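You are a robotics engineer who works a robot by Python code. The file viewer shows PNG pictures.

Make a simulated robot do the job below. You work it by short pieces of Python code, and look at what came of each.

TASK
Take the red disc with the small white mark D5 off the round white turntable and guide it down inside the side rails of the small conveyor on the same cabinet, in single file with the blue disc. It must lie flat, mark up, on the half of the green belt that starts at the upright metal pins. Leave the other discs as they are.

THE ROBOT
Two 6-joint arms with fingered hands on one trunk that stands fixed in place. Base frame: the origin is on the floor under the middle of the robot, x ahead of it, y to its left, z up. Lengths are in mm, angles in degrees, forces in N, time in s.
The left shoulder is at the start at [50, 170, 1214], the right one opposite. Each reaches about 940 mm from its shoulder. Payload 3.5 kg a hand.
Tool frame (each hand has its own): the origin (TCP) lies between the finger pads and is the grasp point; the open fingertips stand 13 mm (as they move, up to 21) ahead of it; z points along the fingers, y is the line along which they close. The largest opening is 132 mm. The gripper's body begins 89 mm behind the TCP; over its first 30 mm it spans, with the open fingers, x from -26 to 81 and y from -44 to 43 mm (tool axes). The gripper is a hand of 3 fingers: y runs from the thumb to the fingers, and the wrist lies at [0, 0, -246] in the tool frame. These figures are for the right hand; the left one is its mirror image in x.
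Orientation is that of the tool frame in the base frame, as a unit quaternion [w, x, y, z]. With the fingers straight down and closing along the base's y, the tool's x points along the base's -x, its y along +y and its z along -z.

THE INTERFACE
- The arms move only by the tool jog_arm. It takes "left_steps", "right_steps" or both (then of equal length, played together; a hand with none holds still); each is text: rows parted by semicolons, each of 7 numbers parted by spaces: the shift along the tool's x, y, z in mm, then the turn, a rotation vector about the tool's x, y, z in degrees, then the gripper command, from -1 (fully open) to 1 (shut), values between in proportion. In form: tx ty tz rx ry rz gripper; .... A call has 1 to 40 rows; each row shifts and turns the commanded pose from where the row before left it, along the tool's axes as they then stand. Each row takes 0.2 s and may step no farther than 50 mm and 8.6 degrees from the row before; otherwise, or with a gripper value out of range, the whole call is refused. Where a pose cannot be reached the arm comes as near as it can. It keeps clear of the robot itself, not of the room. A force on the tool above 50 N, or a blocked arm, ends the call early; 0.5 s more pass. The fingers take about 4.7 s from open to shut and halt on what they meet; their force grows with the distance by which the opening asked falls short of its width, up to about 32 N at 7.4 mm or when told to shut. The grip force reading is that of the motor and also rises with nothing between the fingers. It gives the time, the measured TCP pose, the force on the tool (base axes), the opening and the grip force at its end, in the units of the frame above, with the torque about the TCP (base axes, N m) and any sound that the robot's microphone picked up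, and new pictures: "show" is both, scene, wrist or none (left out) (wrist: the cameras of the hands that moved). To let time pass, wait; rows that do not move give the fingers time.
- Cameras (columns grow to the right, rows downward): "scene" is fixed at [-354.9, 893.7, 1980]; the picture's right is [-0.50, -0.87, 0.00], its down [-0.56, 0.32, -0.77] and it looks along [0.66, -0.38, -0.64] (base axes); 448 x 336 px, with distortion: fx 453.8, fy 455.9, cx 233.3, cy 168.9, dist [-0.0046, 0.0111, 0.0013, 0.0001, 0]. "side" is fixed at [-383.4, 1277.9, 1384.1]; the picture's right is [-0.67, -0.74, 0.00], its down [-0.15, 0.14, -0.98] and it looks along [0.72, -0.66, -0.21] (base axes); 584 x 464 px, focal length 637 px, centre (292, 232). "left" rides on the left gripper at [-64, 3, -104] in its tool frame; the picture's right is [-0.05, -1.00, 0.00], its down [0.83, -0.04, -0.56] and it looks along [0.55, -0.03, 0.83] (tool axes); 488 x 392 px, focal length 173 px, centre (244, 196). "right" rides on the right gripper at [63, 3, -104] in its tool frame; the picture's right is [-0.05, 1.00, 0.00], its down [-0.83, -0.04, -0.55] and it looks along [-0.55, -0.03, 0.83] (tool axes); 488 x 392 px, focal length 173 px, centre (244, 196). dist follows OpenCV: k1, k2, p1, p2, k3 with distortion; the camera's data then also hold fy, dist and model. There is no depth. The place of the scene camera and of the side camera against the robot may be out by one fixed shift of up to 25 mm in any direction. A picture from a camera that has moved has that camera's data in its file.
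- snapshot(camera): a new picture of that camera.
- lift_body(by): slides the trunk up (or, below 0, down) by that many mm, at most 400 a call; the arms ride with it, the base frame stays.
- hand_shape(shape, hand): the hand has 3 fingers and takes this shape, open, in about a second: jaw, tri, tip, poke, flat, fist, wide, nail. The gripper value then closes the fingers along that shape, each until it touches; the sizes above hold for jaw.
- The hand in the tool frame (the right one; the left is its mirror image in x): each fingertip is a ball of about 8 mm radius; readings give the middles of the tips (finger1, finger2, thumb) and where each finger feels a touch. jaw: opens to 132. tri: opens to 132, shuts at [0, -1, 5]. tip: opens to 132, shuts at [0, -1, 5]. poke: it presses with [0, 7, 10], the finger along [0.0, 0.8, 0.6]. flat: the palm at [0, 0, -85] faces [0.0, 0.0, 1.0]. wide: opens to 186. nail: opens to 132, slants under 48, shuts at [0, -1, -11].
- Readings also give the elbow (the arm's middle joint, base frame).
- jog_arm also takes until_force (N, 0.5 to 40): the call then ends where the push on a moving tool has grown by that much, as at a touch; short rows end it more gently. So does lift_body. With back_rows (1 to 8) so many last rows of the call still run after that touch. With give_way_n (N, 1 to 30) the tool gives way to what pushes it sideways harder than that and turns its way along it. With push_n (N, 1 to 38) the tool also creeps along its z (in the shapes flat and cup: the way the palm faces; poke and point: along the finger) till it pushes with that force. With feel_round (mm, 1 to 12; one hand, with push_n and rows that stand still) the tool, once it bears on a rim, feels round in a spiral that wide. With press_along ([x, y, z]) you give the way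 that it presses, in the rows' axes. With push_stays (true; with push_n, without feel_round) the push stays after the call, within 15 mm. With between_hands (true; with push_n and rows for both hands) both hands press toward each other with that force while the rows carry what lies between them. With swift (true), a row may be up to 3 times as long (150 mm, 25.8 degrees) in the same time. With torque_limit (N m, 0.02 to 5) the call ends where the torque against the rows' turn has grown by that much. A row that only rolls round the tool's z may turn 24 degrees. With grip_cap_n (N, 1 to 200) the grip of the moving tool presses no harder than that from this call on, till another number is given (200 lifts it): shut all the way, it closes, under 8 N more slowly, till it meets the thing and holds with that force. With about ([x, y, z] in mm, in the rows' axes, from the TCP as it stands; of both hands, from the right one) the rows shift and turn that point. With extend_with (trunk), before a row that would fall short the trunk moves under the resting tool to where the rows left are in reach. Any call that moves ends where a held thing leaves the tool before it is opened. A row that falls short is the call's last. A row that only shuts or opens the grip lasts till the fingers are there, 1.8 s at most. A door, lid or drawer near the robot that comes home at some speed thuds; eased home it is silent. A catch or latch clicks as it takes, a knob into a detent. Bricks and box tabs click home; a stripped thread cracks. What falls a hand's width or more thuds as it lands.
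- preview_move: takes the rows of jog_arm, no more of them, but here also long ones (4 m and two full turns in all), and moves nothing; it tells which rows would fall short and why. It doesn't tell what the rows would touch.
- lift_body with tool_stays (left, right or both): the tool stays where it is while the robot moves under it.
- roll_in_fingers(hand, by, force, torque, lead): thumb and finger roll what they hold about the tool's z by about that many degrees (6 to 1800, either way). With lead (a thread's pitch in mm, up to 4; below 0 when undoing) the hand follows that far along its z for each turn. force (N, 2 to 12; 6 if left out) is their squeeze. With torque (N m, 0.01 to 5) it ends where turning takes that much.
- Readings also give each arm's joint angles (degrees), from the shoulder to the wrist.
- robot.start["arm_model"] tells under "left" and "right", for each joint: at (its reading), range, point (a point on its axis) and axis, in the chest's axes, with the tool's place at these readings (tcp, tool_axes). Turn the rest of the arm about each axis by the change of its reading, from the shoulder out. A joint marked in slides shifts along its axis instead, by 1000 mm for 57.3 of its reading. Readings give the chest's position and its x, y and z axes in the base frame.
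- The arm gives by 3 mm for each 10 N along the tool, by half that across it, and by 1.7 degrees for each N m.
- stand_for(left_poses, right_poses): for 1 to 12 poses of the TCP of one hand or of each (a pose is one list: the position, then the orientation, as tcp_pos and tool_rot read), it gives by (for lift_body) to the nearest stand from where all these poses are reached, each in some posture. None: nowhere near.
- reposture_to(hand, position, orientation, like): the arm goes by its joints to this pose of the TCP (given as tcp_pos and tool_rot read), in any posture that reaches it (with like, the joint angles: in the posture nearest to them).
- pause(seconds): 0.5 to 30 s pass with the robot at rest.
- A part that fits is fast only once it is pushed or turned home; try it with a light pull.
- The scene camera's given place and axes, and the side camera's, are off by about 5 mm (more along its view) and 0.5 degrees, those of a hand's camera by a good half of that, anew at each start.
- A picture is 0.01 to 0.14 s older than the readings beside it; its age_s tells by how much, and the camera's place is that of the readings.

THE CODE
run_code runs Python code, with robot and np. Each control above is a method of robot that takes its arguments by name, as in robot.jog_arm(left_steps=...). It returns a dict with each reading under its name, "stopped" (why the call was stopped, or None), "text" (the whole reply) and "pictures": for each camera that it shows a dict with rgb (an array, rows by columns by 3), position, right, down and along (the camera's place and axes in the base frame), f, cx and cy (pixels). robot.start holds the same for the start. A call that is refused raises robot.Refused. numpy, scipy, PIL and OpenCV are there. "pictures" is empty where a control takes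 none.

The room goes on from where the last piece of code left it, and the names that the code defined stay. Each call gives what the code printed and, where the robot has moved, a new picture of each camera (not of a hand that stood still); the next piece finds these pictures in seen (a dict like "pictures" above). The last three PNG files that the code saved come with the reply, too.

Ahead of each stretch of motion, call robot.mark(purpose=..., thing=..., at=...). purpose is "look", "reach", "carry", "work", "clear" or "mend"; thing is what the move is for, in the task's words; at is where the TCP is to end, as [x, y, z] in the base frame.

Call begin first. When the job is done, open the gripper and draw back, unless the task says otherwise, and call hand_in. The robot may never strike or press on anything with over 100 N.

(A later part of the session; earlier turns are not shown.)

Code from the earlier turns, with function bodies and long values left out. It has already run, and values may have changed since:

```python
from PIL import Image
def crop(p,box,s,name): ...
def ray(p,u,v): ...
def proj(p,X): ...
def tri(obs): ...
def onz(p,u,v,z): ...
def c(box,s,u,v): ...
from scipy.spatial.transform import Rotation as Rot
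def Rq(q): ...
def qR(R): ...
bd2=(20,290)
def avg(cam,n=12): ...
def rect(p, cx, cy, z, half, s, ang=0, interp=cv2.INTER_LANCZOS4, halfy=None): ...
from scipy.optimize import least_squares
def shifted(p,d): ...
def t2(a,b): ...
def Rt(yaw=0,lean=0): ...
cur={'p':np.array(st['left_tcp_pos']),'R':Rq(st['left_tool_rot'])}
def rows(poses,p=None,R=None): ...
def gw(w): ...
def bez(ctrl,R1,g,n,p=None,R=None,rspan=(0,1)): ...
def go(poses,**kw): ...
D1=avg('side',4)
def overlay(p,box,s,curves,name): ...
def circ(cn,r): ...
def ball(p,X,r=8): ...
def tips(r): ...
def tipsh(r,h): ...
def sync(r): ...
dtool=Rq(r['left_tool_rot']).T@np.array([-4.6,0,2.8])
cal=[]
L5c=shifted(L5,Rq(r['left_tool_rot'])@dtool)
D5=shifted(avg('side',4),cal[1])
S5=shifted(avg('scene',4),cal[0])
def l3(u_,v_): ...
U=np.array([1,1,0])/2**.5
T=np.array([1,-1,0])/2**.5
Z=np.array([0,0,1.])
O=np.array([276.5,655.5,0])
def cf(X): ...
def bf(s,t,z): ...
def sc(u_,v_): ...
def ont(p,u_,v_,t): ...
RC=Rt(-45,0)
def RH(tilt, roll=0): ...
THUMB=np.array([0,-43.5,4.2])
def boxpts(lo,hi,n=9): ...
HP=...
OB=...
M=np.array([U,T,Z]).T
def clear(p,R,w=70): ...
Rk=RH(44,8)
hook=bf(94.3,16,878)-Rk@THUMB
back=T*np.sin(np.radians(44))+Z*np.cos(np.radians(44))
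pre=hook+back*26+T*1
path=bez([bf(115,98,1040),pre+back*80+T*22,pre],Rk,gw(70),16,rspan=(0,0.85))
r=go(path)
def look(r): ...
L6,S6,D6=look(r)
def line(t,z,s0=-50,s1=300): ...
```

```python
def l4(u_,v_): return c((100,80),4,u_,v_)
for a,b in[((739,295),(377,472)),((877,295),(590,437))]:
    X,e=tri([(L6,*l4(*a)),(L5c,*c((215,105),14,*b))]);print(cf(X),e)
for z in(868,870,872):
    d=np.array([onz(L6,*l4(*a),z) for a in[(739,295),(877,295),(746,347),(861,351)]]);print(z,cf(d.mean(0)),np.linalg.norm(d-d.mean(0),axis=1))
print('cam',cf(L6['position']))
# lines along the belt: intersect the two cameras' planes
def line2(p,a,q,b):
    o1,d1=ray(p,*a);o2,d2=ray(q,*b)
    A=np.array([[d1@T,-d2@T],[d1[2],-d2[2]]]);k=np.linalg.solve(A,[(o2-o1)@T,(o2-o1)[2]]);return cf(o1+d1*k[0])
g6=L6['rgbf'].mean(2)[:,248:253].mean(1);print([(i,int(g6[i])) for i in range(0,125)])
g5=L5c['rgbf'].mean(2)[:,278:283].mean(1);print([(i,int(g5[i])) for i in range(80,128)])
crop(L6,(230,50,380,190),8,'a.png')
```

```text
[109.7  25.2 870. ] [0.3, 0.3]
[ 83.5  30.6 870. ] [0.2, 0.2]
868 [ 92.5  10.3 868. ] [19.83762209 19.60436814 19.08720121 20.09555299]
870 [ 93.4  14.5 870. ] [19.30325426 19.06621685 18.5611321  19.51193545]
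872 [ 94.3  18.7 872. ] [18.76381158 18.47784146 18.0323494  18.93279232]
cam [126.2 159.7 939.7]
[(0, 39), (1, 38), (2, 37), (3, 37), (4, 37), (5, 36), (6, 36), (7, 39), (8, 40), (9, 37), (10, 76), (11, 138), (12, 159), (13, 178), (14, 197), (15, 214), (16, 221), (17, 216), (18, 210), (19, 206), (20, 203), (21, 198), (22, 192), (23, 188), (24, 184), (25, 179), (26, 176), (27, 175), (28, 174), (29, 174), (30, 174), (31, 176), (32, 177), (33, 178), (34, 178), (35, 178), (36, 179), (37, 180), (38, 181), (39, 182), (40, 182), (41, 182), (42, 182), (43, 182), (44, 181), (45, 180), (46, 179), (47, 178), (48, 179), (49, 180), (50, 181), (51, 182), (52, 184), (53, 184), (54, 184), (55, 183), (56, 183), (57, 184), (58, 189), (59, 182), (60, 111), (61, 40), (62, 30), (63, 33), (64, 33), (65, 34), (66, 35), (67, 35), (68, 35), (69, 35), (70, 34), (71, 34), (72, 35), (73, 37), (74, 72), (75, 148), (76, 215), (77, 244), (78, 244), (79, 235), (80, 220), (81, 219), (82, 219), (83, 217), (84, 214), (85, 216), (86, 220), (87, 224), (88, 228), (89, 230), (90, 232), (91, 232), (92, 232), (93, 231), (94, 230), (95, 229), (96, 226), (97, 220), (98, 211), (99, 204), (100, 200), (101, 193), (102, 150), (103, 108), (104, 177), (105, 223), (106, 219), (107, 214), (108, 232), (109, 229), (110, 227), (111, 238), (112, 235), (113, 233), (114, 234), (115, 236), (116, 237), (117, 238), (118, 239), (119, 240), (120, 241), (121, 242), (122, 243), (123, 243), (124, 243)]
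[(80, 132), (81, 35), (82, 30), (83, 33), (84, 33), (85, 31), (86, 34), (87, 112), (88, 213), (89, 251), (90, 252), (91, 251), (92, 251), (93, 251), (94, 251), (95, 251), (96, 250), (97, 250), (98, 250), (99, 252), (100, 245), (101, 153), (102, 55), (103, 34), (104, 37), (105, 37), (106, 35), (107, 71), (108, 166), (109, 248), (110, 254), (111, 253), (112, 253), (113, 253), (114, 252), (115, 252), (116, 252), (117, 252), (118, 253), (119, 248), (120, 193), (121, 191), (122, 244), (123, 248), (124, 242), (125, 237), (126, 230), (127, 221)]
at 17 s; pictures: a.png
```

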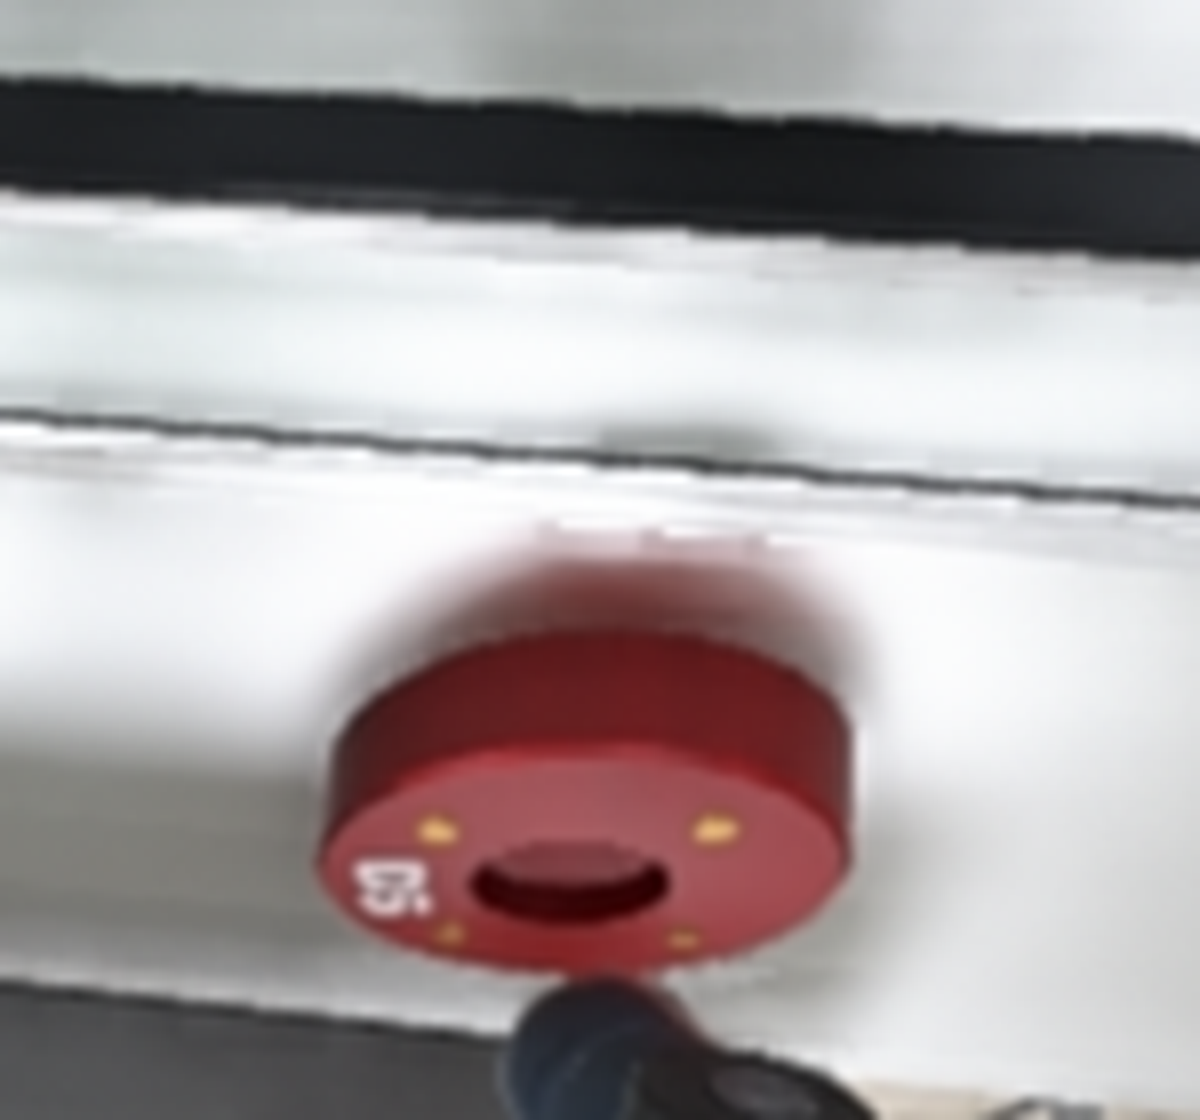

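```python
for a,b in[(11,87.1),(60,101),(74.9,107.8),(102.8,120.5)]: print(line2(L6,(250,a),L5c,(280,b)))
print('plate top edge',ont(L6,*c((230,50),8,650,560),56),'disc bottom',ont(L6,*c((230,50),8,610,629),42))
print('rail low',line2(L6,l4(620,680),L5c,c((215,105),14,560,533)),'rail top',line2(L6,l4(620,880),L5c,c((215,105),14,560,618)))
print('light bottom edge',cf(onz(L5c,*l3(820,117),858)),'top edge',ont(L5c,*l3(820,100),162))
OB['conv']=([-170,-39,955],[390,39,988]);OB['floor']=([-170,-200,800],[500,600,858]);OB['light']=([12,160,859],[126,270,888])
for tilt in(40,42,44):
    R_=RH(tilt,8);print(tilt,clear(bf(93.4,14.5,873)-R_@THUMB,R_))
```

```text
[139.5 105.  846.9]
[139.7  85.  848.5]
[140.2  74.7 846.9]
[140.4  54.6 849. ]
plate top edge [ 98.   56.  859.7] disc bottom [ 97.5  42.  856.6]
rail low [124.8  37.1 949.1] rail top [121.1  37.2 979.5]
light bottom edge [ 71.  162.4 858. ] top edge [ 75.  162.  884.9]
40 [(7.0, 'tips', 'floor'), (7.8, 'fingers', 'floor'), (7.9, 'fingers', 'conv')]
42 [(6.8, 'fingers', 'floor'), (7.0, 'tips', 'floor'), (10.7, 'fingers', 'conv')]
44 [(5.8, 'fingers', 'floor'), (6.5, 'tips', 'floor'), (13.2, 'cam', 'light')]
at 17 s; pictures: none, as the robot has not moved
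```

```python
OB['conv']=([-170,-39,949],[390,38,981])
hook=bf(94.4,13.7,872.6)-Rk@THUMB
p0=cur['p'].copy();Lh=np.linalg.norm(hook-p0);print(Lh,clear(hook,Rk))
ds=np.cumsum([4,5,5,4,3,2,1.6,1.5,1.4,1.3,1.2,1.1,1]);ds=ds/ds[-1]
path=[(p0+(hook-p0)*k,Rk,gw(70)) for k in ds]
robot.mark(purpose='mend',thing='red disc with the mark D5',at=hook.round(1).tolist())
r=go(path,until_force=2.5)
L7,S7,D7=look(r);r7=r
print(cf(r['left_tcp_pos']),cf(hook),[cf(x) for x in tips(r)])
overlay(L7,(200,100,400,260),6,[(ball(L7,X),'yellow') for X in tips(r)]+[(circ(bf(93.4,14.5,z),27.5),'cyan') for z in(870,858)],'a.png')
```

```text
32.20642781038994 [(5.4, 'fingers', 'floor'), (6.1, 'tips', 'floor'), (9.6, 'fingers', 'conv')]
t: 19.4
left_tcp_pos: [393.5, 733.1, 888.1]
left_tool_rot: [-0.32, 0.378, 0.845, 0.201]
left_force: [0.5, -0.3, 1.2]
left_wrist_torque: [-0.04, 0.01, 0.03]
left_grip_width: 69.6
left_gripper_force: 0.0
left_shape: jaw
left_fingertips: [[-12.4, 41.3, 5.4], [12.4, 42.7, 6.2], [-0.1, -43.6, 3.7]]
left_touch: [-, -, [-5.6, -49.3, 12.9]]
left_joint angles: [43.7, 76.2, 0.0, 11.7, -46.1, -73.4, 10.9]
left_elbow: [418.1, 523.5, 1088.4]
right_tcp_pos: [631.2, 16.7, 1255.7]
right_tool_rot: [0.001, 0.001, 1.0, 0.0]
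right_force: [-0.7, -0.7, 0.1]
right_wrist_torque: [-0.02, -0.01, 0.04]
right_grip_width: 132.0
right_gripper_force: 0.0
right_shape: jaw
right_fingertips: [[12.0, 74.0, 5.2], [-12.3, 73.7, 5.3], [0.1, -75.5, 3.9]]
right_joint angles: [-17.7, 115.4, 0.0, 14.6, 0.0, -115.2, -72.2]
right_elbow: [545.7, -11.3, 1460.6]
left joints allow a turn about the tool's z of: [180.0, -160.0]
trunk travel left (down, up): [-699.0, 11.0]
chest position: [0.1, 0.5, 1212.5]
chest axes: [[1.0, 0.0, -0.0001], [0.0, 1.0, -0.0007], [0.0001, 0.0007, 1.0]]
stopped in row 8 (left hand): the force on the tool changed by as much as was asked; the commanded pose now lies on the row's line, as far along as the tool got
[137.6  27.9 888.1] [136.9  20.8 879.9] [array([179.2,  37. , 879.7]), array([180.8,  18.7, 896.4]), array([ 94.9,  21.3, 881.1])]
at 19 s; pictures: scene, left, side, a.png
```

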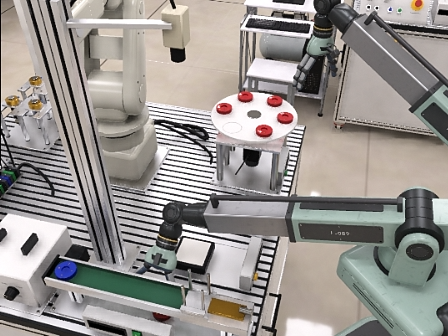

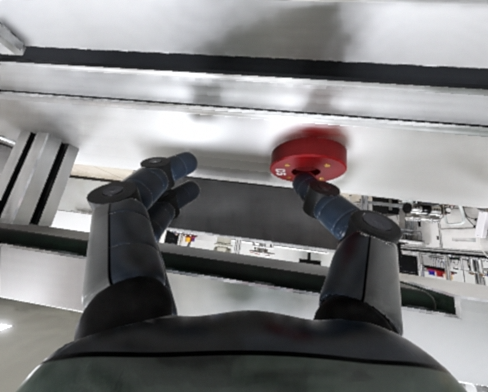

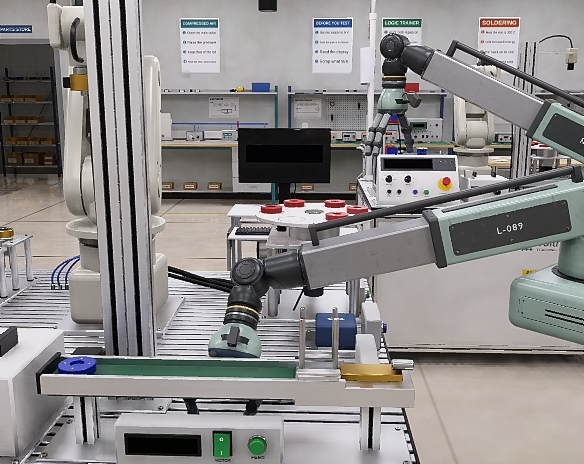

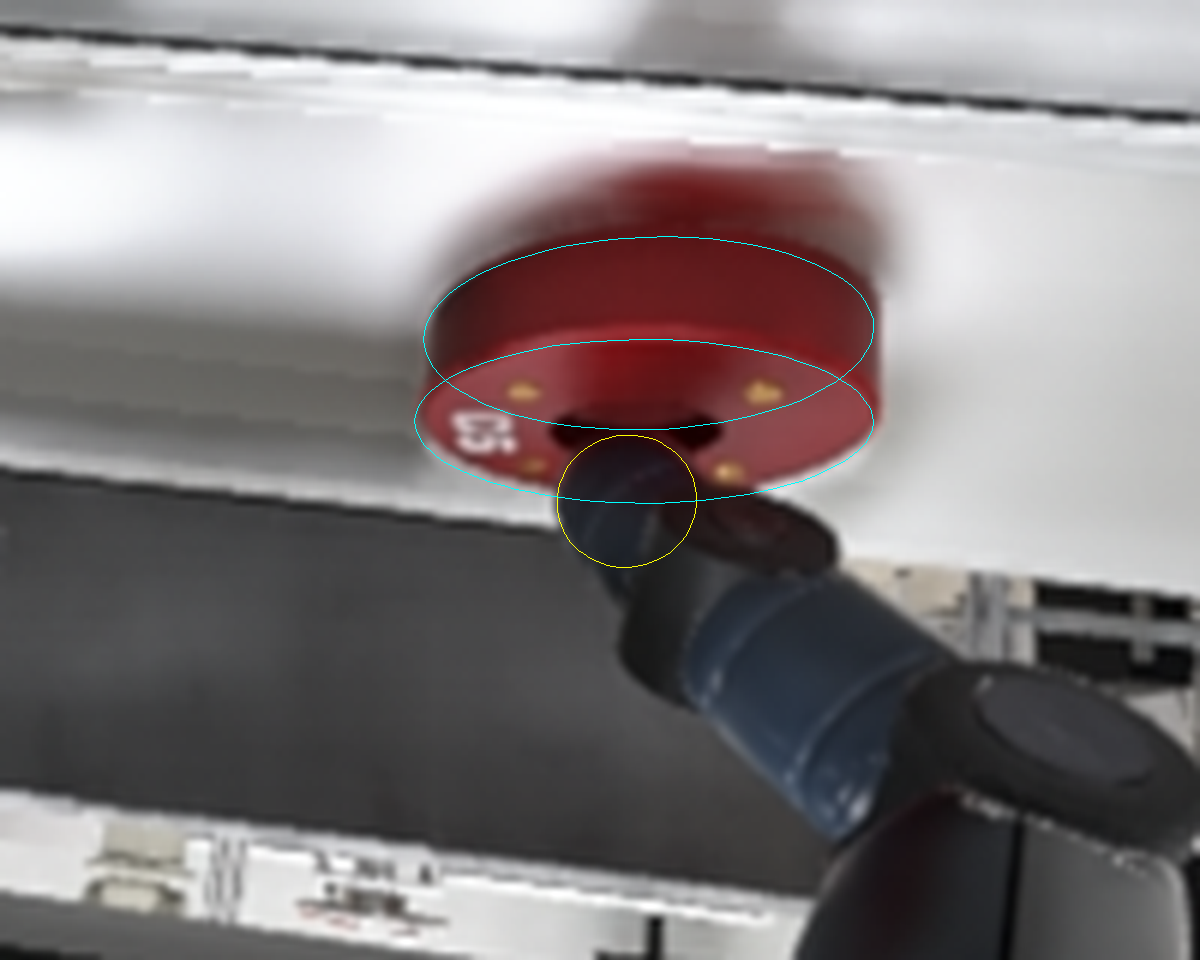

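```python
print('touch',cf(np.array(r['left_tcp_pos'])+Rq(r['left_tool_rot'])@[-5.6,-49.3,12.9]))
def tipl(w): return np.array([[-12.3,w/2+7.7,5.4],[12,w/2+8,5.6],[0,-w/2-8.7,3.8]])
def nails(w):
    t=tipl(w);k=(70-w)/27
    return np.array([t[2]+[x,-5.7+1.7*k,9.2+.8*k] for x in(-5.5,5.5)]+[t[i]+[x,2.6-1.5*k,8.0+.3*k] for i in(0,1) for x in(-5,5)])
def shafts(w):
    t=tipl(w);return np.array([t[i]+a*np.array([0,sg*.62,-.78]) for i,sg in((0,1),(1,1),(2,-1)) for a in(0,8,16,24)])
def dcyl(X,cn):
    X=(X-O)@M-cn;a=np.hypot(X[:,0],X[:,1])-27.5;b=np.abs(X[:,2])-6
    return np.where((a<0)&(b<0),np.maximum(a,b),np.hypot(np.maximum(a,0),np.maximum(b,0)))
HP['fingers']=boxpts([-26,-70,-89],[26,70,-30]);HP['dist']=boxpts([-23,0,-30],[23,65,-5])
OB['floor']=([-170,-200,800],[500,56,858.2]);OB['table']=([-170,-200,800],[500,600,850]);OB['lplate']=([-100,138,800],[146,300,858])
def rep(q,R_,w,cn):
    N=q+nails(w)@R_.T;Sh=q+shafts(w)@R_.T
    return 'nail z %.1f disc %.1f'%(N[:,2].min(),min(dcyl(N,cn).min(),dcyl(Sh,cn).min()-8)),[x for x in clear(q,R_,w) if x[0]<16]
def cageR(tilt,w=43):
    dz=2.5*min(1,max(0.6,tilt/54))
    f=lambda ro:((RH(tilt,ro[0])@(tipl(w)[2]-tipl(w)[0]))[2]-dz)
    ro=least_squares(f,[5.]).x[0];return RH(tilt,ro),ro
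def cage(cn,R_,zth,gap=0,w=43):
    t=tipl(w)@R_.T;d=t[0]-t[2];d[2]=0;Ld=np.linalg.norm(d);n=np.cross(d/Ld,Z)
    m=bf(cn[0],cn[1],0)-n*(np.sqrt(35.2**2-Ld**2/4)+gap)
    q=m-(t[0]+t[2])/2;q[2]=zth-t[2][2];return q,n
cn=np.array([93.2,14.7,864.2])
Rc_,ro=cageR(54);qB,n=cage(cn,Rc_,873.2,2.5);print(ro,cf(qB),n@M,[cf(qB+Rc_@x) for x in tipl(43)],[cf(qB+Rc_@x) for x in tipl(70)])
print(rep(qB,Rc_,43,cn),rep(qB,Rc_,70,cn))
p0=cur['p']
path=bez([p0+Z*9+T*4-U*5,qB+n*32+Z*24,qB+n*28+Z*6,qB],Rc_,gw(70),14,rspan=(0,0.7))
for q,R_,g in path: print(cf(q),rep(q,R_,70,cn))
print(robot.preview_move(left_steps=rows(path))['text'])
```

```text
touch [ 90.5  18.4 870.2]
13.860365489385506 [ 98.5  -4.7 879.6] [-0.28839094  0.95751275  0.        ] [array([128.1,   3.9, 870.7]), array([128.4, -10.5, 890.3]), array([ 70.1, -13.6, 873.2])] [array([141.2,   6.5, 872.6]), array([141.6,  -7.8, 892.2]), array([ 56.9, -16.2, 871.3])]
('nail z 862.1 disc 1.0', [(3.0, 'palm', 'conv'), (4.8, 'tips', 'floor'), (5.0, 'fingers', 'conv')]) ('nail z 860.8 disc 12.2', [(3.0, 'palm', 'conv'), (4.9, 'tips', 'floor'), (5.0, 'fingers', 'conv')])
[136.3  28.5 889.7] ('nail z 871.7 disc 1.5', [(8.5, 'fingers', 'conv'), (14.4, 'cam', 'light'), (15.6, 'dist', 'conv')])
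[133.3  28.9 891.6] ('nail z 873.5 disc 3.3', [(8.0, 'fingers', 'conv'), (13.6, 'dist', 'conv'), (14.3, 'cam', 'light')])
[128.9  29.1 893.5] ('nail z 875.2 disc 5.0', [(7.5, 'fingers', 'conv'), (12.0, 'dist', 'conv'), (14.1, 'cam', 'light')])
[123.4  28.8 894.9] ('nail z 876.6 disc 6.4', [(7.1, 'fingers', 'conv'), (10.9, 'dist', 'conv'), (13.5, 'cam', 'light')])
[117.   28.  895.8] ('nail z 877.4 disc 7.2', [(6.9, 'fingers', 'conv'), (10.3, 'dist', 'conv'), (12.6, 'cam', 'light')])
[110.1  26.7 895.9] ('nail z 877.3 disc 7.3', [(6.9, 'fingers', 'conv'), (10.3, 'dist', 'conv'), (11.3, 'cam', 'light')])
[103.4  24.4 894.9] ('nail z 876.2 disc 9.2', [(7.5, 'fingers', 'conv'), (9.5, 'cam', 'light'), (10.8, 'dist', 'conv')])
[ 97.8  20.7 892.2] ('nail z 873.5 disc 9.1', [(7.1, 'cam', 'light'), (8.4, 'fingers', 'conv'), (12.4, 'dist', 'conv')])
[ 95.   15.6 888.5] ('nail z 869.7 disc 8.9', [(4.6, 'cam', 'light'), (9.6, 'fingers', 'conv'), (13.8, 'tips', 'floor')])
[ 94.8  10.1 885.2] ('nail z 866.3 disc 8.9', [(4.9, 'cam', 'light'), (9.2, 'fingers', 'conv'), (10.4, 'tips', 'floor')])
[ 95.7   4.9 882.7] ('nail z 863.9 disc 9.4', [(6.2, 'cam', 'light'), (8.0, 'palm', 'conv'), (8.0, 'tips', 'floor')])
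[9.690e+01 6.000e-01 8.811e+02] ('nail z 862.2 disc 10.3', [(5.0, 'palm', 'conv'), (6.3, 'tips', 'floor'), (7.0, 'fingers', 'conv')])
[ 97.9  -2.7 880.1] ('nail z 861.3 disc 11.4', [(3.8, 'palm', 'conv'), (5.4, 'tips', 'floor'), (5.8, 'fingers', 'conv')])
[ 98.5  -4.7 879.6] ('nail z 860.8 disc 12.2', [(3.0, 'palm', 'conv'), (4.9, 'tips', 'floor'), (5.0, 'fingers', 'conv')])
every row is in reach
left fingertips at the last pose, as now bent (base frame): [[380.0, 749.0, 872.0], [370.0, 761.0, 891.0], [304.0, 706.0, 870.0]]
at 19 s; pictures: scene, side
```

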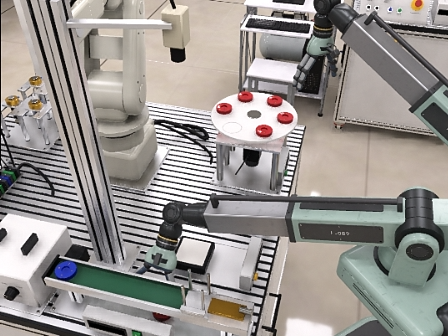

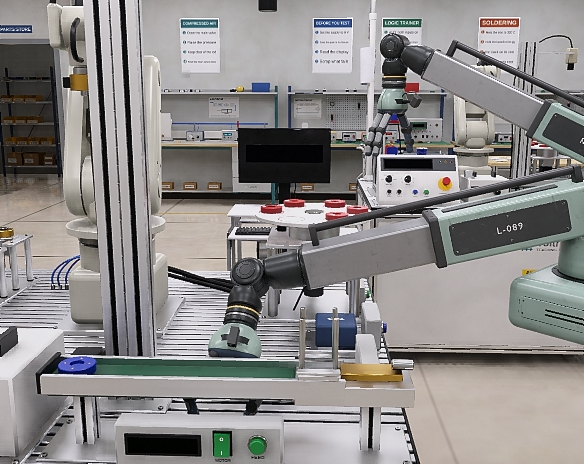

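```python
HP['bracket']=boxpts([26,-12,-128],[40,12,-92])
W=45
Rc_,ro=cageR(57,W);qB,n=cage(cn,Rc_,873.0,2.0,W);print(ro,cf(qB),n@M,[cf(qB+Rc_@x) for x in tipl(W)])
print(rep(qB,Rc_,W,cn),rep(qB,Rc_,70,cn))
entry=bez([p0+Z*9+T*2-U*5,qB+n*26+Z*22,qB+n*20+Z*5,qB],Rc_,gw(70),14,rspan=(0,0.92))
for q,R_,g in entry: print(cf(q),rep(q,R_,70,cn))
def pullpose(tc,sc_):
    tilt=np.interp(tc,[14.7,25,35,45,56,66,79],[55.5,49.5,43,36,28,20,8])
    R_,_=cageR(tilt,W);q,n=cage([sc_,tc],R_,873,0,W)
    q[2]+=860.2-(q+nails(W)@R_.T)[:,2].min();return q,R_
pull=[]
for tc in np.linspace(14.7,79,18):
    sc_=93.2-0.2*(tc-14.7);q,R_=pullpose(tc,sc_);pull.append((q,R_,gw(W)))
    print(round(tc),cf(q),[cf(q+R_@x)[2] for x in tipl(W)],rep(q,R_,W,np.array([sc_,tc,864.2])))
print(robot.preview_move(left_steps=rows(entry+pull))['text'])
```

```text
15.003966916941659 [ 97.9  -2.1 879.4] [-0.29931265  0.95415509  0.        ] [array([128.5,   6.8, 870.5]), array([128.8,  -6.5, 890.8]), array([ 68.8, -12. , 873. ])]
('nail z 862.1 disc 0.7', [(4.5, 'dist', 'floor'), (4.6, 'tips', 'floor'), (5.2, 'cam', 'table')]) ('nail z 861.0 disc 11.4', [(4.5, 'dist', 'floor'), (4.9, 'tips', 'floor'), (5.2, 'cam', 'table')])
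[136.4  28.1 889.6] ('nail z 871.6 disc 1.4', [(8.3, 'fingers', 'conv'), (14.6, 'cam', 'light'), (15.5, 'tips', 'floor')])
[133.6  28.1 891.4] ('nail z 873.3 disc 3.1', [(7.6, 'fingers', 'conv'), (13.8, 'dist', 'conv'), (14.7, 'cam', 'light')])
[129.5  27.9 893. ] ('nail z 874.9 disc 4.7', [(7.0, 'fingers', 'conv'), (12.2, 'dist', 'conv'), (14.6, 'cam', 'light')])
[124.4  27.2 894.3] ('nail z 876.0 disc 5.8', [(6.4, 'fingers', 'conv'), (11.0, 'dist', 'conv'), (14.2, 'cam', 'light')])
[118.6  26.1 895. ] ('nail z 876.7 disc 6.5', [(6.1, 'fingers', 'conv'), (10.3, 'dist', 'conv'), (13.4, 'cam', 'light')])
[112.4  24.6 895.1] ('nail z 876.7 disc 6.5', [(6.1, 'fingers', 'conv'), (10.2, 'dist', 'conv'), (12.1, 'cam', 'light')])
[106.2  22.5 894.3] ('nail z 875.8 disc 8.1', [(6.5, 'fingers', 'conv'), (10.4, 'cam', 'light'), (10.8, 'dist', 'conv')])
[100.6  19.6 892.3] ('nail z 873.8 disc 8.0', [(7.4, 'fingers', 'conv'), (8.1, 'cam', 'light'), (12.4, 'dist', 'conv')])
[ 96.7  15.6 889.2] ('nail z 870.7 disc 8.3', [(5.4, 'cam', 'light'), (8.8, 'fingers', 'conv'), (14.8, 'tips', 'floor')])
[ 95.3  11.  885.7] ('nail z 867.2 disc 8.6', [(2.6, 'cam', 'light'), (10.2, 'fingers', 'conv'), (11.2, 'tips', 'floor')])
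[ 95.6   6.5 882.9] ('nail z 864.5 disc 9.1', [(3.3, 'cam', 'light'), (8.3, 'dist', 'floor'), (8.4, 'tips', 'floor')])
[ 96.5   2.7 881. ] ('nail z 862.6 disc 9.9', [(6.2, 'dist', 'floor'), (6.5, 'tips', 'floor'), (6.8, 'cam', 'table')])
[ 9.740e+01 -3.000e-01  8.799e+02] ('nail z 861.5 disc 10.8', [(5.1, 'dist', 'floor'), (5.4, 'tips', 'floor'), (5.7, 'cam', 'table')])
[ 97.9  -2.1 879.4] ('nail z 861.0 disc 11.4', [(4.5, 'dist', 'floor'), (4.9, 'tips', 'floor'), (5.2, 'cam', 'table')])
15 [ 9.720e+01 -4.000e-01  8.776e+02] [np.float64(868.7), np.float64(888.7), np.float64(871.2)] ('nail z 860.2 disc -0.3', [(2.8, 'tips', 'floor'), (3.2, 'dist', 'floor'), (4.8, 'fingers', 'floor')])
18 [ 96.3   3.  877.8] [np.float64(868.9), np.float64(888.3), np.float64(871.3)] ('nail z 860.2 disc -0.3', [(3.0, 'tips', 'floor'), (4.0, 'dist', 'floor'), (6.7, 'fingers', 'floor')])
22 [ 95.5   6.5 877.9] [np.float64(869.0), np.float64(887.8), np.float64(871.4)] ('nail z 860.2 disc -0.3', [(3.1, 'tips', 'floor'), (4.8, 'dist', 'floor'), (7.6, 'cam', 'light')])
26 [ 94.6   9.9 877.9] [np.float64(869.1), np.float64(887.3), np.float64(871.4)] ('nail z 860.2 disc -0.3', [(3.3, 'tips', 'floor'), (5.7, 'dist', 'floor'), (9.0, 'fingers', 'conv')])
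30 [ 93.8  13.3 878. ] [np.float64(869.3), np.float64(886.8), np.float64(871.4)] ('nail z 860.2 disc -0.3', [(3.4, 'tips', 'floor'), (6.6, 'dist', 'floor'), (8.3, 'fingers', 'conv')])
34 [ 93.   16.8 878.2] [np.float64(869.5), np.float64(886.3), np.float64(871.6)] ('nail z 860.2 disc -0.3', [(3.7, 'tips', 'floor'), (7.6, 'dist', 'floor'), (7.8, 'fingers', 'conv')])
37 [ 92.2  20.2 878.3] [np.float64(869.8), np.float64(885.7), np.float64(871.7)] ('nail z 860.2 disc -0.3', [(3.9, 'tips', 'floor'), (7.3, 'fingers', 'conv'), (8.6, 'dist', 'floor')])
41 [ 91.4  23.6 878.3] [np.float64(870.0), np.float64(885.1), np.float64(871.8)] ('nail z 860.2 disc -0.3', [(4.1, 'tips', 'floor'), (6.9, 'fingers', 'conv'), (9.6, 'dist', 'floor')])
45 [ 90.6  27.  878.4] [np.float64(870.2), np.float64(884.4), np.float64(871.9)] ('nail z 860.2 disc -0.3', [(4.3, 'tips', 'floor'), (6.7, 'fingers', 'conv'), (9.3, 'bracket', 'conv')])
49 [ 89.8  30.4 878.4] [np.float64(870.4), np.float64(883.6), np.float64(871.9)] ('nail z 860.2 disc -0.3', [(4.4, 'tips', 'floor'), (6.4, 'fingers', 'conv'), (8.2, 'bracket', 'conv')])
53 [ 89.   33.9 878.3] [np.float64(870.4), np.float64(882.6), np.float64(871.9)] ('nail z 860.2 disc -0.3', [(4.5, 'tips', 'floor'), (6.4, 'fingers', 'conv'), (7.1, 'bracket', 'conv')])
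56 [ 88.3  37.3 878.1] [np.float64(870.4), np.float64(881.6), np.float64(871.9)] ('nail z 860.2 disc -0.3', [(4.4, 'tips', 'floor'), (5.9, 'bracket', 'conv'), (6.4, 'fingers', 'conv')])
60 [ 87.5  40.7 877.9] [np.float64(870.3), np.float64(880.3), np.float64(871.8)] ('nail z 860.2 disc -0.3', [(4.2, 'bracket', 'conv'), (4.4, 'tips', 'floor'), (6.2, 'fingers', 'conv')])
64 [ 86.7  44.1 877.6] [np.float64(870.2), np.float64(879.1), np.float64(871.7)] ('nail z 860.2 disc -0.3', [(2.5, 'bracket', 'conv'), (4.3, 'tips', 'floor'), (6.1, 'fingers', 'conv')])
68 [ 86.   47.5 877.2] [np.float64(870.1), np.float64(877.6), np.float64(871.6)] ('nail z 860.2 disc -0.3', [(0.4, 'bracket', 'conv'), (4.3, 'tips', 'floor'), (5.8, 'fingers', 'conv')])
71 [ 85.3  50.9 876.7] [np.float64(869.9), np.float64(876.0), np.float64(871.4)] ('nail z 860.2 disc -0.3', [(0.0, 'bracket', 'conv'), (4.9, 'tips', 'floor'), (5.2, 'fingers', 'conv')])
75 [ 84.5  54.3 876.2] [np.float64(869.7), np.float64(874.4), np.float64(871.2)] ('nail z 860.2 disc -0.3', [(0.0, 'bracket', 'conv'), (4.5, 'fingers', 'conv'), (4.6, 'tips', 'floor')])
79 [ 83.8  57.8 875.6] [np.float64(869.4), np.float64(872.6), np.float64(870.9)] ('nail z 860.2 disc -0.3', [(0.0, 'bracket', 'conv'), (3.8, 'fingers', 'conv'), (4.2, 'palm', 'conv')])
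every row is in reach
left fingertips at the last pose, as now bent (base frame): [[414.0, 695.0, 869.0], [398.0, 713.0, 871.0], [345.0, 643.0, 869.0]]
at 19 s; pictures: scene, side
```

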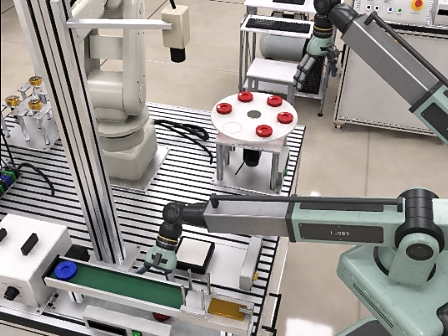

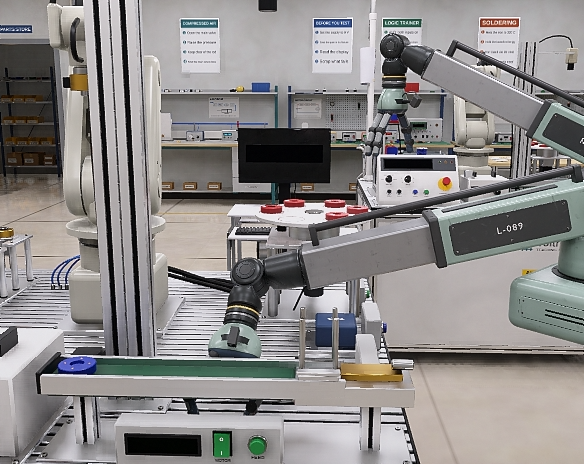

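```python
tl=np.array([44.6,45.4,46.2,47,47.8,48.6,49.4,50.2,51.2,52.2,53.5,54.9,56,56.6])
ros=8+(14.8-8)*np.linspace(0,1,15)[1:]
entry2=[(q,RH(a,b),gw(70)) for (q,_,_),a,b in zip(entry,tl,ros)]
cl=[clear(q,R_,70)[0] for q,R_,g in entry2];print(cl)
if min(cl)[0]>4:
    robot.mark(purpose='mend',thing='red disc with the mark D5',at=qB.round(1).tolist())
    r=go(entry2,until_force=3)
    L8,S8,D8=look(r);r8=r
    print(cf(r['left_tcp_pos']),cf(qB),[cf(x) for x in tips(r)])
    overlay(L8,(130,100,380,290),5,[(ball(L8,X),'yellow') for X in tips(r)]+[(circ(bf(93.2,14.7,z),27.5),'cyan') for z in(870,858)],'a.png')
    crop(S8,(110,205,270,336),7,'b.png')
```

```text
[(8.7, 'fingers', 'conv'), (8.1, 'fingers', 'conv'), (7.4, 'fingers', 'conv'), (6.7, 'fingers', 'conv'), (6.0, 'fingers', 'conv'), (5.6, 'fingers', 'conv'), (5.5, 'fingers', 'conv'), (5.8, 'fingers', 'conv'), (6.6, 'fingers', 'conv'), (7.5, 'fingers', 'conv'), (6.2, 'cam', 'light'), (6.5, 'tips', 'floor'), (5.4, 'dist', 'floor'), (4.7, 'dist', 'floor')]
t: 22.9
left_tcp_pos: [344.1, 726.2, 879.2]
left_tool_rot: [-0.392, 0.391, 0.782, 0.285]
left_force: [0.0, 0.0, -0.5]
left_wrist_torque: [-0.01, 0.0, 0.03]
left_grip_width: 70.1
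left_gripper_force: 0.1
left_shape: jaw
left_fingertips: [[-12.4, 41.3, 5.4], [12.4, 42.7, 6.2], [-0.1, -43.6, 3.7]]
left_joint angles: [43.5, 69.3, 0.0, 8.8, -63.2, -66.1, 19.9]
left_elbow: [371.6, 473.8, 1044.6]
right_tcp_pos: [631.2, 16.7, 1255.7]
right_tool_rot: [0.001, 0.001, 1.0, 0.0]
right_force: [-0.1, 0.4, -0.9]
right_wrist_torque: [-0.01, -0.02, -0.01]
right_grip_width: 132.0
right_gripper_force: 0.0
right_shape: jaw
right_fingertips: [[12.0, 74.0, 5.2], [-12.3, 73.7, 5.3], [0.1, -75.5, 3.9]]
right_joint angles: [-17.7, 115.4, 0.0, 14.6, 0.0, -115.2, -72.2]
right_elbow: [545.7, -11.3, 1460.6]
left joints allow a turn about the tool's z of: [190.0, -150.0]
trunk travel left (down, up): [-699.0, 11.0]
chest position: [0.1, 0.5, 1212.5]
chest axes: [[1.0, 0.0, -0.0001], [0.0, 1.0, -0.0007], [0.0001, 0.0007, 1.0]]
[ 97.8  -2.2 879.2] [ 97.9  -2.1 879.4] [array([139.1,   9.1, 871.7]), array([140.7,  -4.8, 892.2]), array([ 56.6, -14.5, 871.1])]
at 23 s; pictures: scene, left, side, a.png, b.png
```

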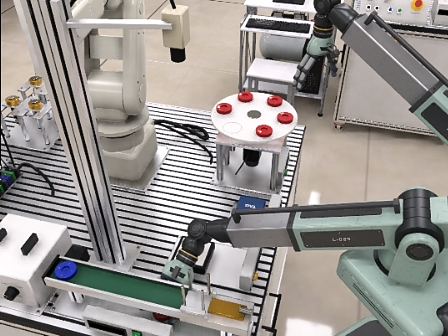

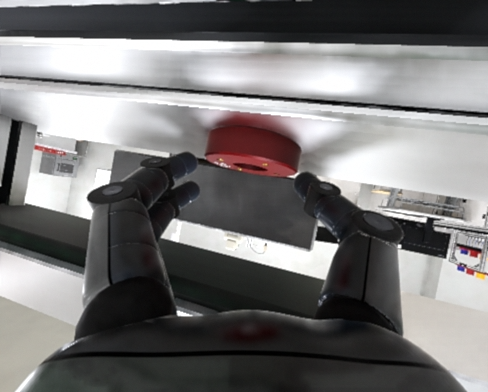

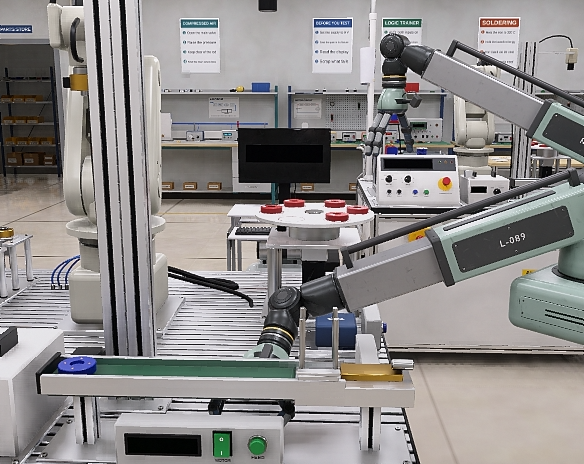

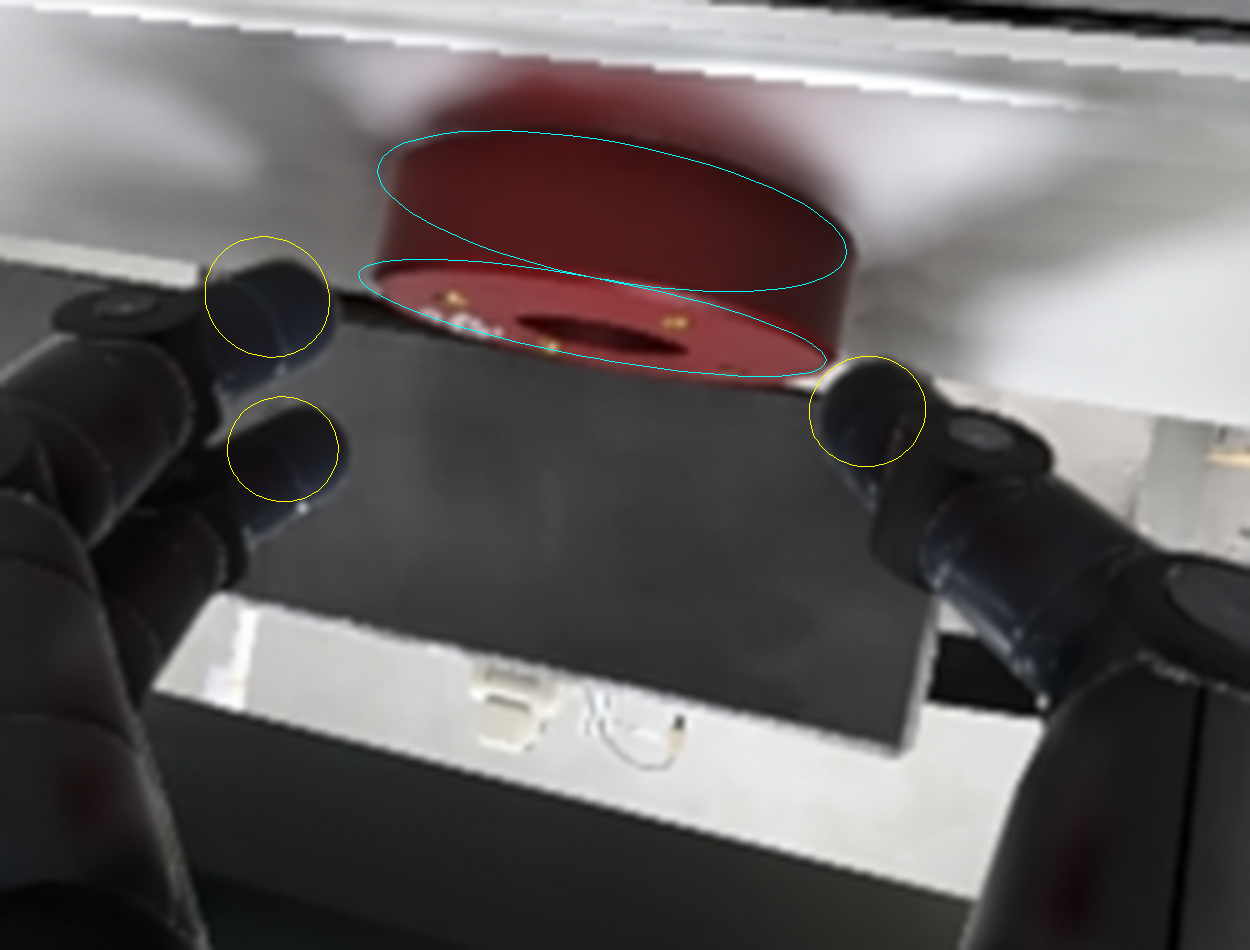

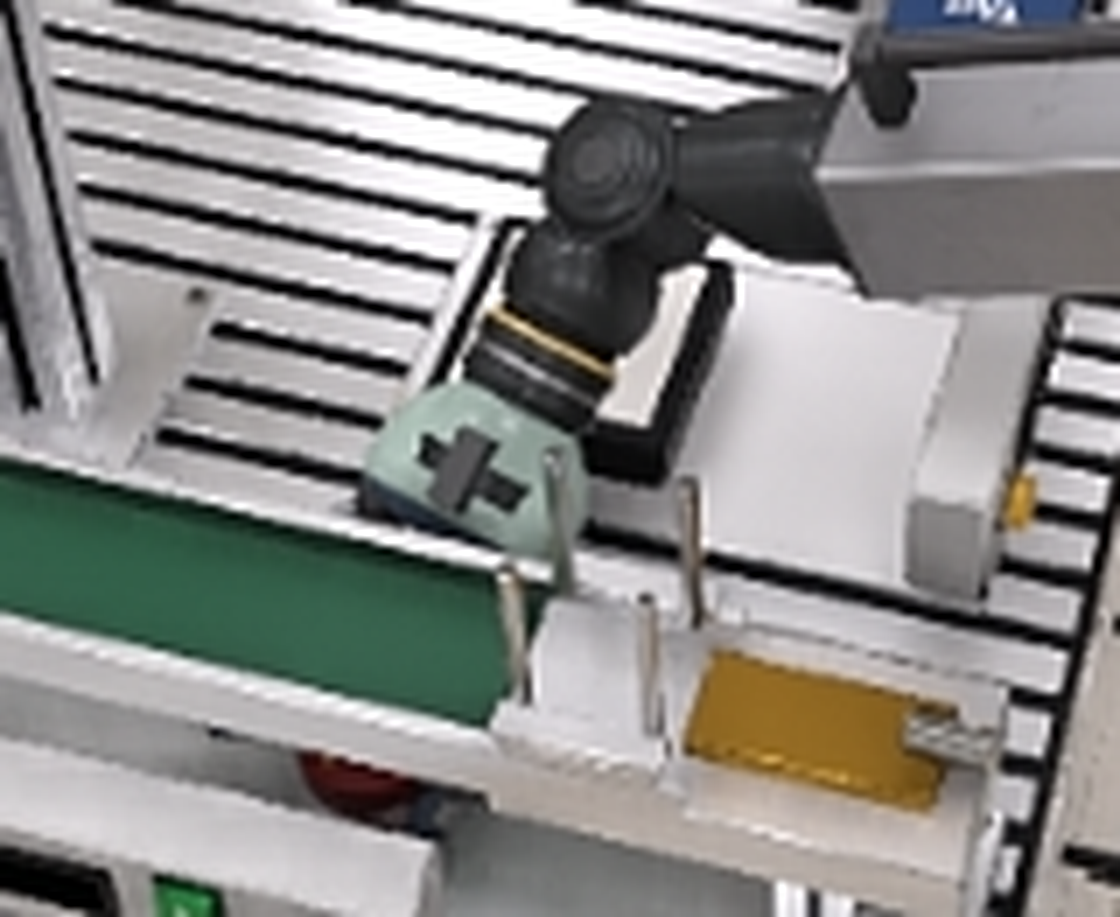

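```python
def pullpose(tc,sc_):
    tilt=np.interp(tc,[14.7,25,35,45,56,66,79],[55.5,50,44.5,39,33,28,22])
    R_,_=cageR(tilt,W);q,n=cage([sc_,tc],R_,873,0,W)
    q[2]+=860.0-(q+nails(W)@R_.T)[:,2].min();return q,R_
pull=[(cur['p'],cur['R'],gw(44))]
for tc in [14.7,16.5,19,22,26,30,34,38,42,45.5,48]:
    q,R_=pullpose(tc,93.2-0.2*(tc-14.7));pull.append((q,R_,gw(44)))
print([[x for x in clear(q,R_,W) if x[2]!='floor'][:1] for q,R_,g in pull])
robot.mark(purpose='mend',thing='red disc with the mark D5',at=pull[-1][0].round(1).tolist())
r=go(pull,until_force=5,grip_cap_n=8)
L9,S9,D9=look(r);r9=r
print(cf(r['left_tcp_pos']),cf(pull[-1][0]),[cf(x) for x in tips(r)])
overlay(L9,(130,80,380,270),5,[(ball(L9,X),'yellow') for X in tips(r)]+[(circ(bf(86.5,48,z),27.5),'cyan') for z in(870,858)]+[(line(56,858),'blue'),(line(56,850),'blue')],'a.png')
```

```text
[[], [], [], [(6.5, 'cam', 'light')], [(6.4, 'cam', 'light')], [(8.7, 'cam', 'light')], [(9.8, 'fingers', 'conv')], [(9.7, 'fingers', 'conv')], [(9.8, 'fingers', 'conv')], [(10.1, 'fingers', 'conv')], [(10.5, 'fingers', 'conv')], [(10.8, 'fingers', 'conv')]]
t: 26.5
left_tcp_pos: [360.3, 696.8, 878.5]
left_tool_rot: [-0.271, 0.383, 0.863, 0.188]
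left_force: [0.0, 0.0, 0.4]
left_wrist_torque: [-0.02, -0.01, 0.01]
left_grip_width: 45.4
left_gripper_force: 0.0
left_shape: jaw
left_fingertips: [[-12.7, 30.7, 4.7], [11.6, 29.7, 4.9], [-0.5, -30.4, 4.0]]
left_joint angles: [45.5, 75.6, 0.0, 8.8, -39.8, -70.1, 8.9]
left_elbow: [370.5, 500.7, 1096.3]
right_tcp_pos: [631.2, 16.7, 1255.7]
right_tool_rot: [0.001, 0.001, 1.0, 0.0]
right_force: [0.0, 0.4, -0.7]
right_wrist_torque: [0.0, -0.05, -0.02]
right_grip_width: 132.0
right_gripper_force: 0.0
right_shape: jaw
right_fingertips: [[12.0, 74.0, 5.2], [-12.3, 73.7, 5.3], [0.1, -75.5, 3.9]]
right_joint angles: [-17.7, 115.4, 0.0, 14.6, 0.0, -115.2, -72.2]
right_elbow: [545.7, -11.3, 1460.6]
left joints allow a turn about the tool's z of: [180.0, -160.0]
trunk travel left (down, up): [-699.0, 11.0]
chest position: [0.1, 0.6, 1212.5]
chest axes: [[1.0, 0.0, -0.0001], [0.0, 1.0, -0.0007], [0.0001, 0.0007, 1.0]]
[ 88.5  30.1 878.5] [ 90.   30.2 878.2] [array([119.5,  40. , 870.6]), array([118.6,  20.6, 885.2]), array([ 59. ,  25.3, 871.5])]
at 27 s; pictures: scene, left, side, a.png
```

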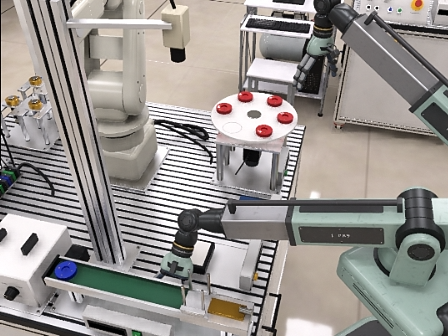

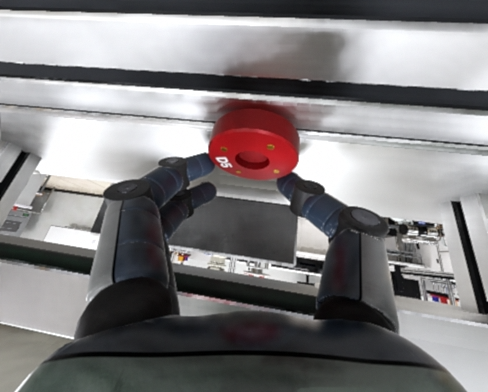

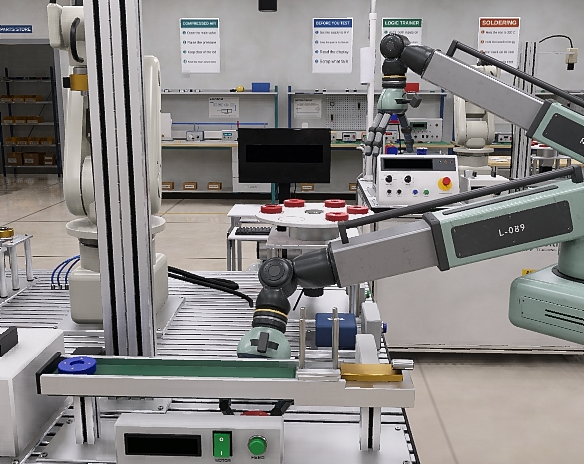

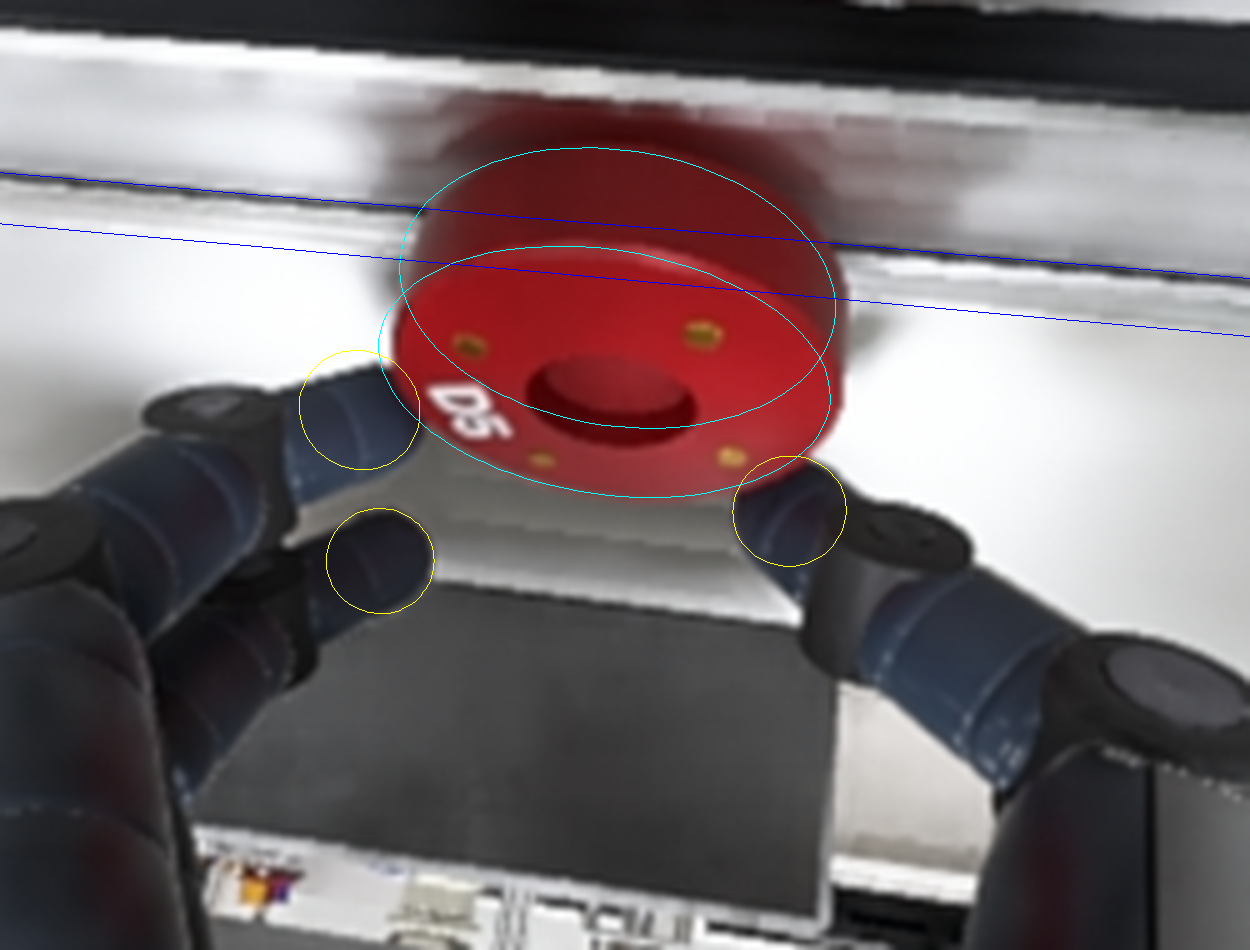

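```python
pull=[]
for tc in [50.5,53.5,56.5,59.5,63,66.5,70,73,75.5,77]:
    q,R_=pullpose(tc,93.2-0.2*(tc-14.7));pull.append((q,R_,gw(44)))
print([[x for x in clear(q,R_,W) if x[2]!='floor'][:1] for q,R_,g in pull])
robot.mark(purpose='mend',thing='red disc with the mark D5',at=pull[-1][0].round(1).tolist())
r=go(pull,until_force=4)
L10,S10,D10=look(r);r10=r
print(cf(r['left_tcp_pos']),cf(pull[-1][0]),[cf(x) for x in tips(r)])
overlay(L10,(130,80,380,270),5,[(ball(L10,X),'yellow') for X in tips(r)]+[(line(56,858),'blue'),(line(56,850),'blue')],'a.png')
crop(D10,(190,330,330,430),8,'b.png')
```

```text
[[(11.2, 'fingers', 'conv')], [(11.8, 'fingers', 'conv')], [(12.4, 'fingers', 'conv')], [(12.5, 'tips', 'table')], [(12.5, 'tips', 'table')], [(12.4, 'tips', 'table')], [(12.4, 'tips', 'table')], [(12.4, 'tips', 'table')], [(12.3, 'tips', 'table')], [(12.3, 'tips', 'table')]]
t: 28.9
left_tcp_pos: [374.3, 673.9, 875.7]
left_tool_rot: [-0.168, 0.38, 0.902, 0.119]
left_force: [-0.4, 0.3, 0.5]
left_wrist_torque: [-0.01, -0.01, -0.01]
left_grip_width: 45.4
left_gripper_force: 0.0
left_shape: jaw
left_fingertips: [[-12.7, 30.7, 4.7], [11.6, 29.7, 4.9], [-0.5, -30.4, 4.0]]
left_joint angles: [47.9, 78.8, 0.0, 8.9, -23.9, -73.4, 2.2]
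left_elbow: [362.8, 515.6, 1121.7]
right_tcp_pos: [631.2, 16.7, 1255.7]
right_tool_rot: [0.001, 0.001, 1.0, 0.0]
right_force: [-0.4, -0.3, 0.0]
right_wrist_torque: [-0.01, 0.02, 0.03]
right_grip_width: 132.0
right_gripper_force: 0.0
right_shape: jaw
right_fingertips: [[12.0, 74.0, 5.2], [-12.3, 73.7, 5.3], [0.1, -75.5, 3.9]]
right_joint angles: [-17.7, 115.4, 0.0, 14.6, 0.0, -115.2, -72.2]
right_elbow: [545.7, -11.3, 1460.6]
left joints allow a turn about the tool's z of: [170.0, -170.0]
trunk travel left (down, up): [-699.0, 11.0]
chest position: [0.1, 0.6, 1212.5]
chest axes: [[1.0, 0.0, -0.0001], [0.0, 1.0, -0.0007], [0.0001, 0.0007, 1.0]]
[ 82.2  56.1 875.7] [ 84.1  57.4 877.5] [array([113.3,  66.9, 869.1]), array([112.1,  44.4, 878.4]), array([ 52.3,  54.1, 869.2])]
at 29 s; pictures: scene, left, side, a.png, b.png
```

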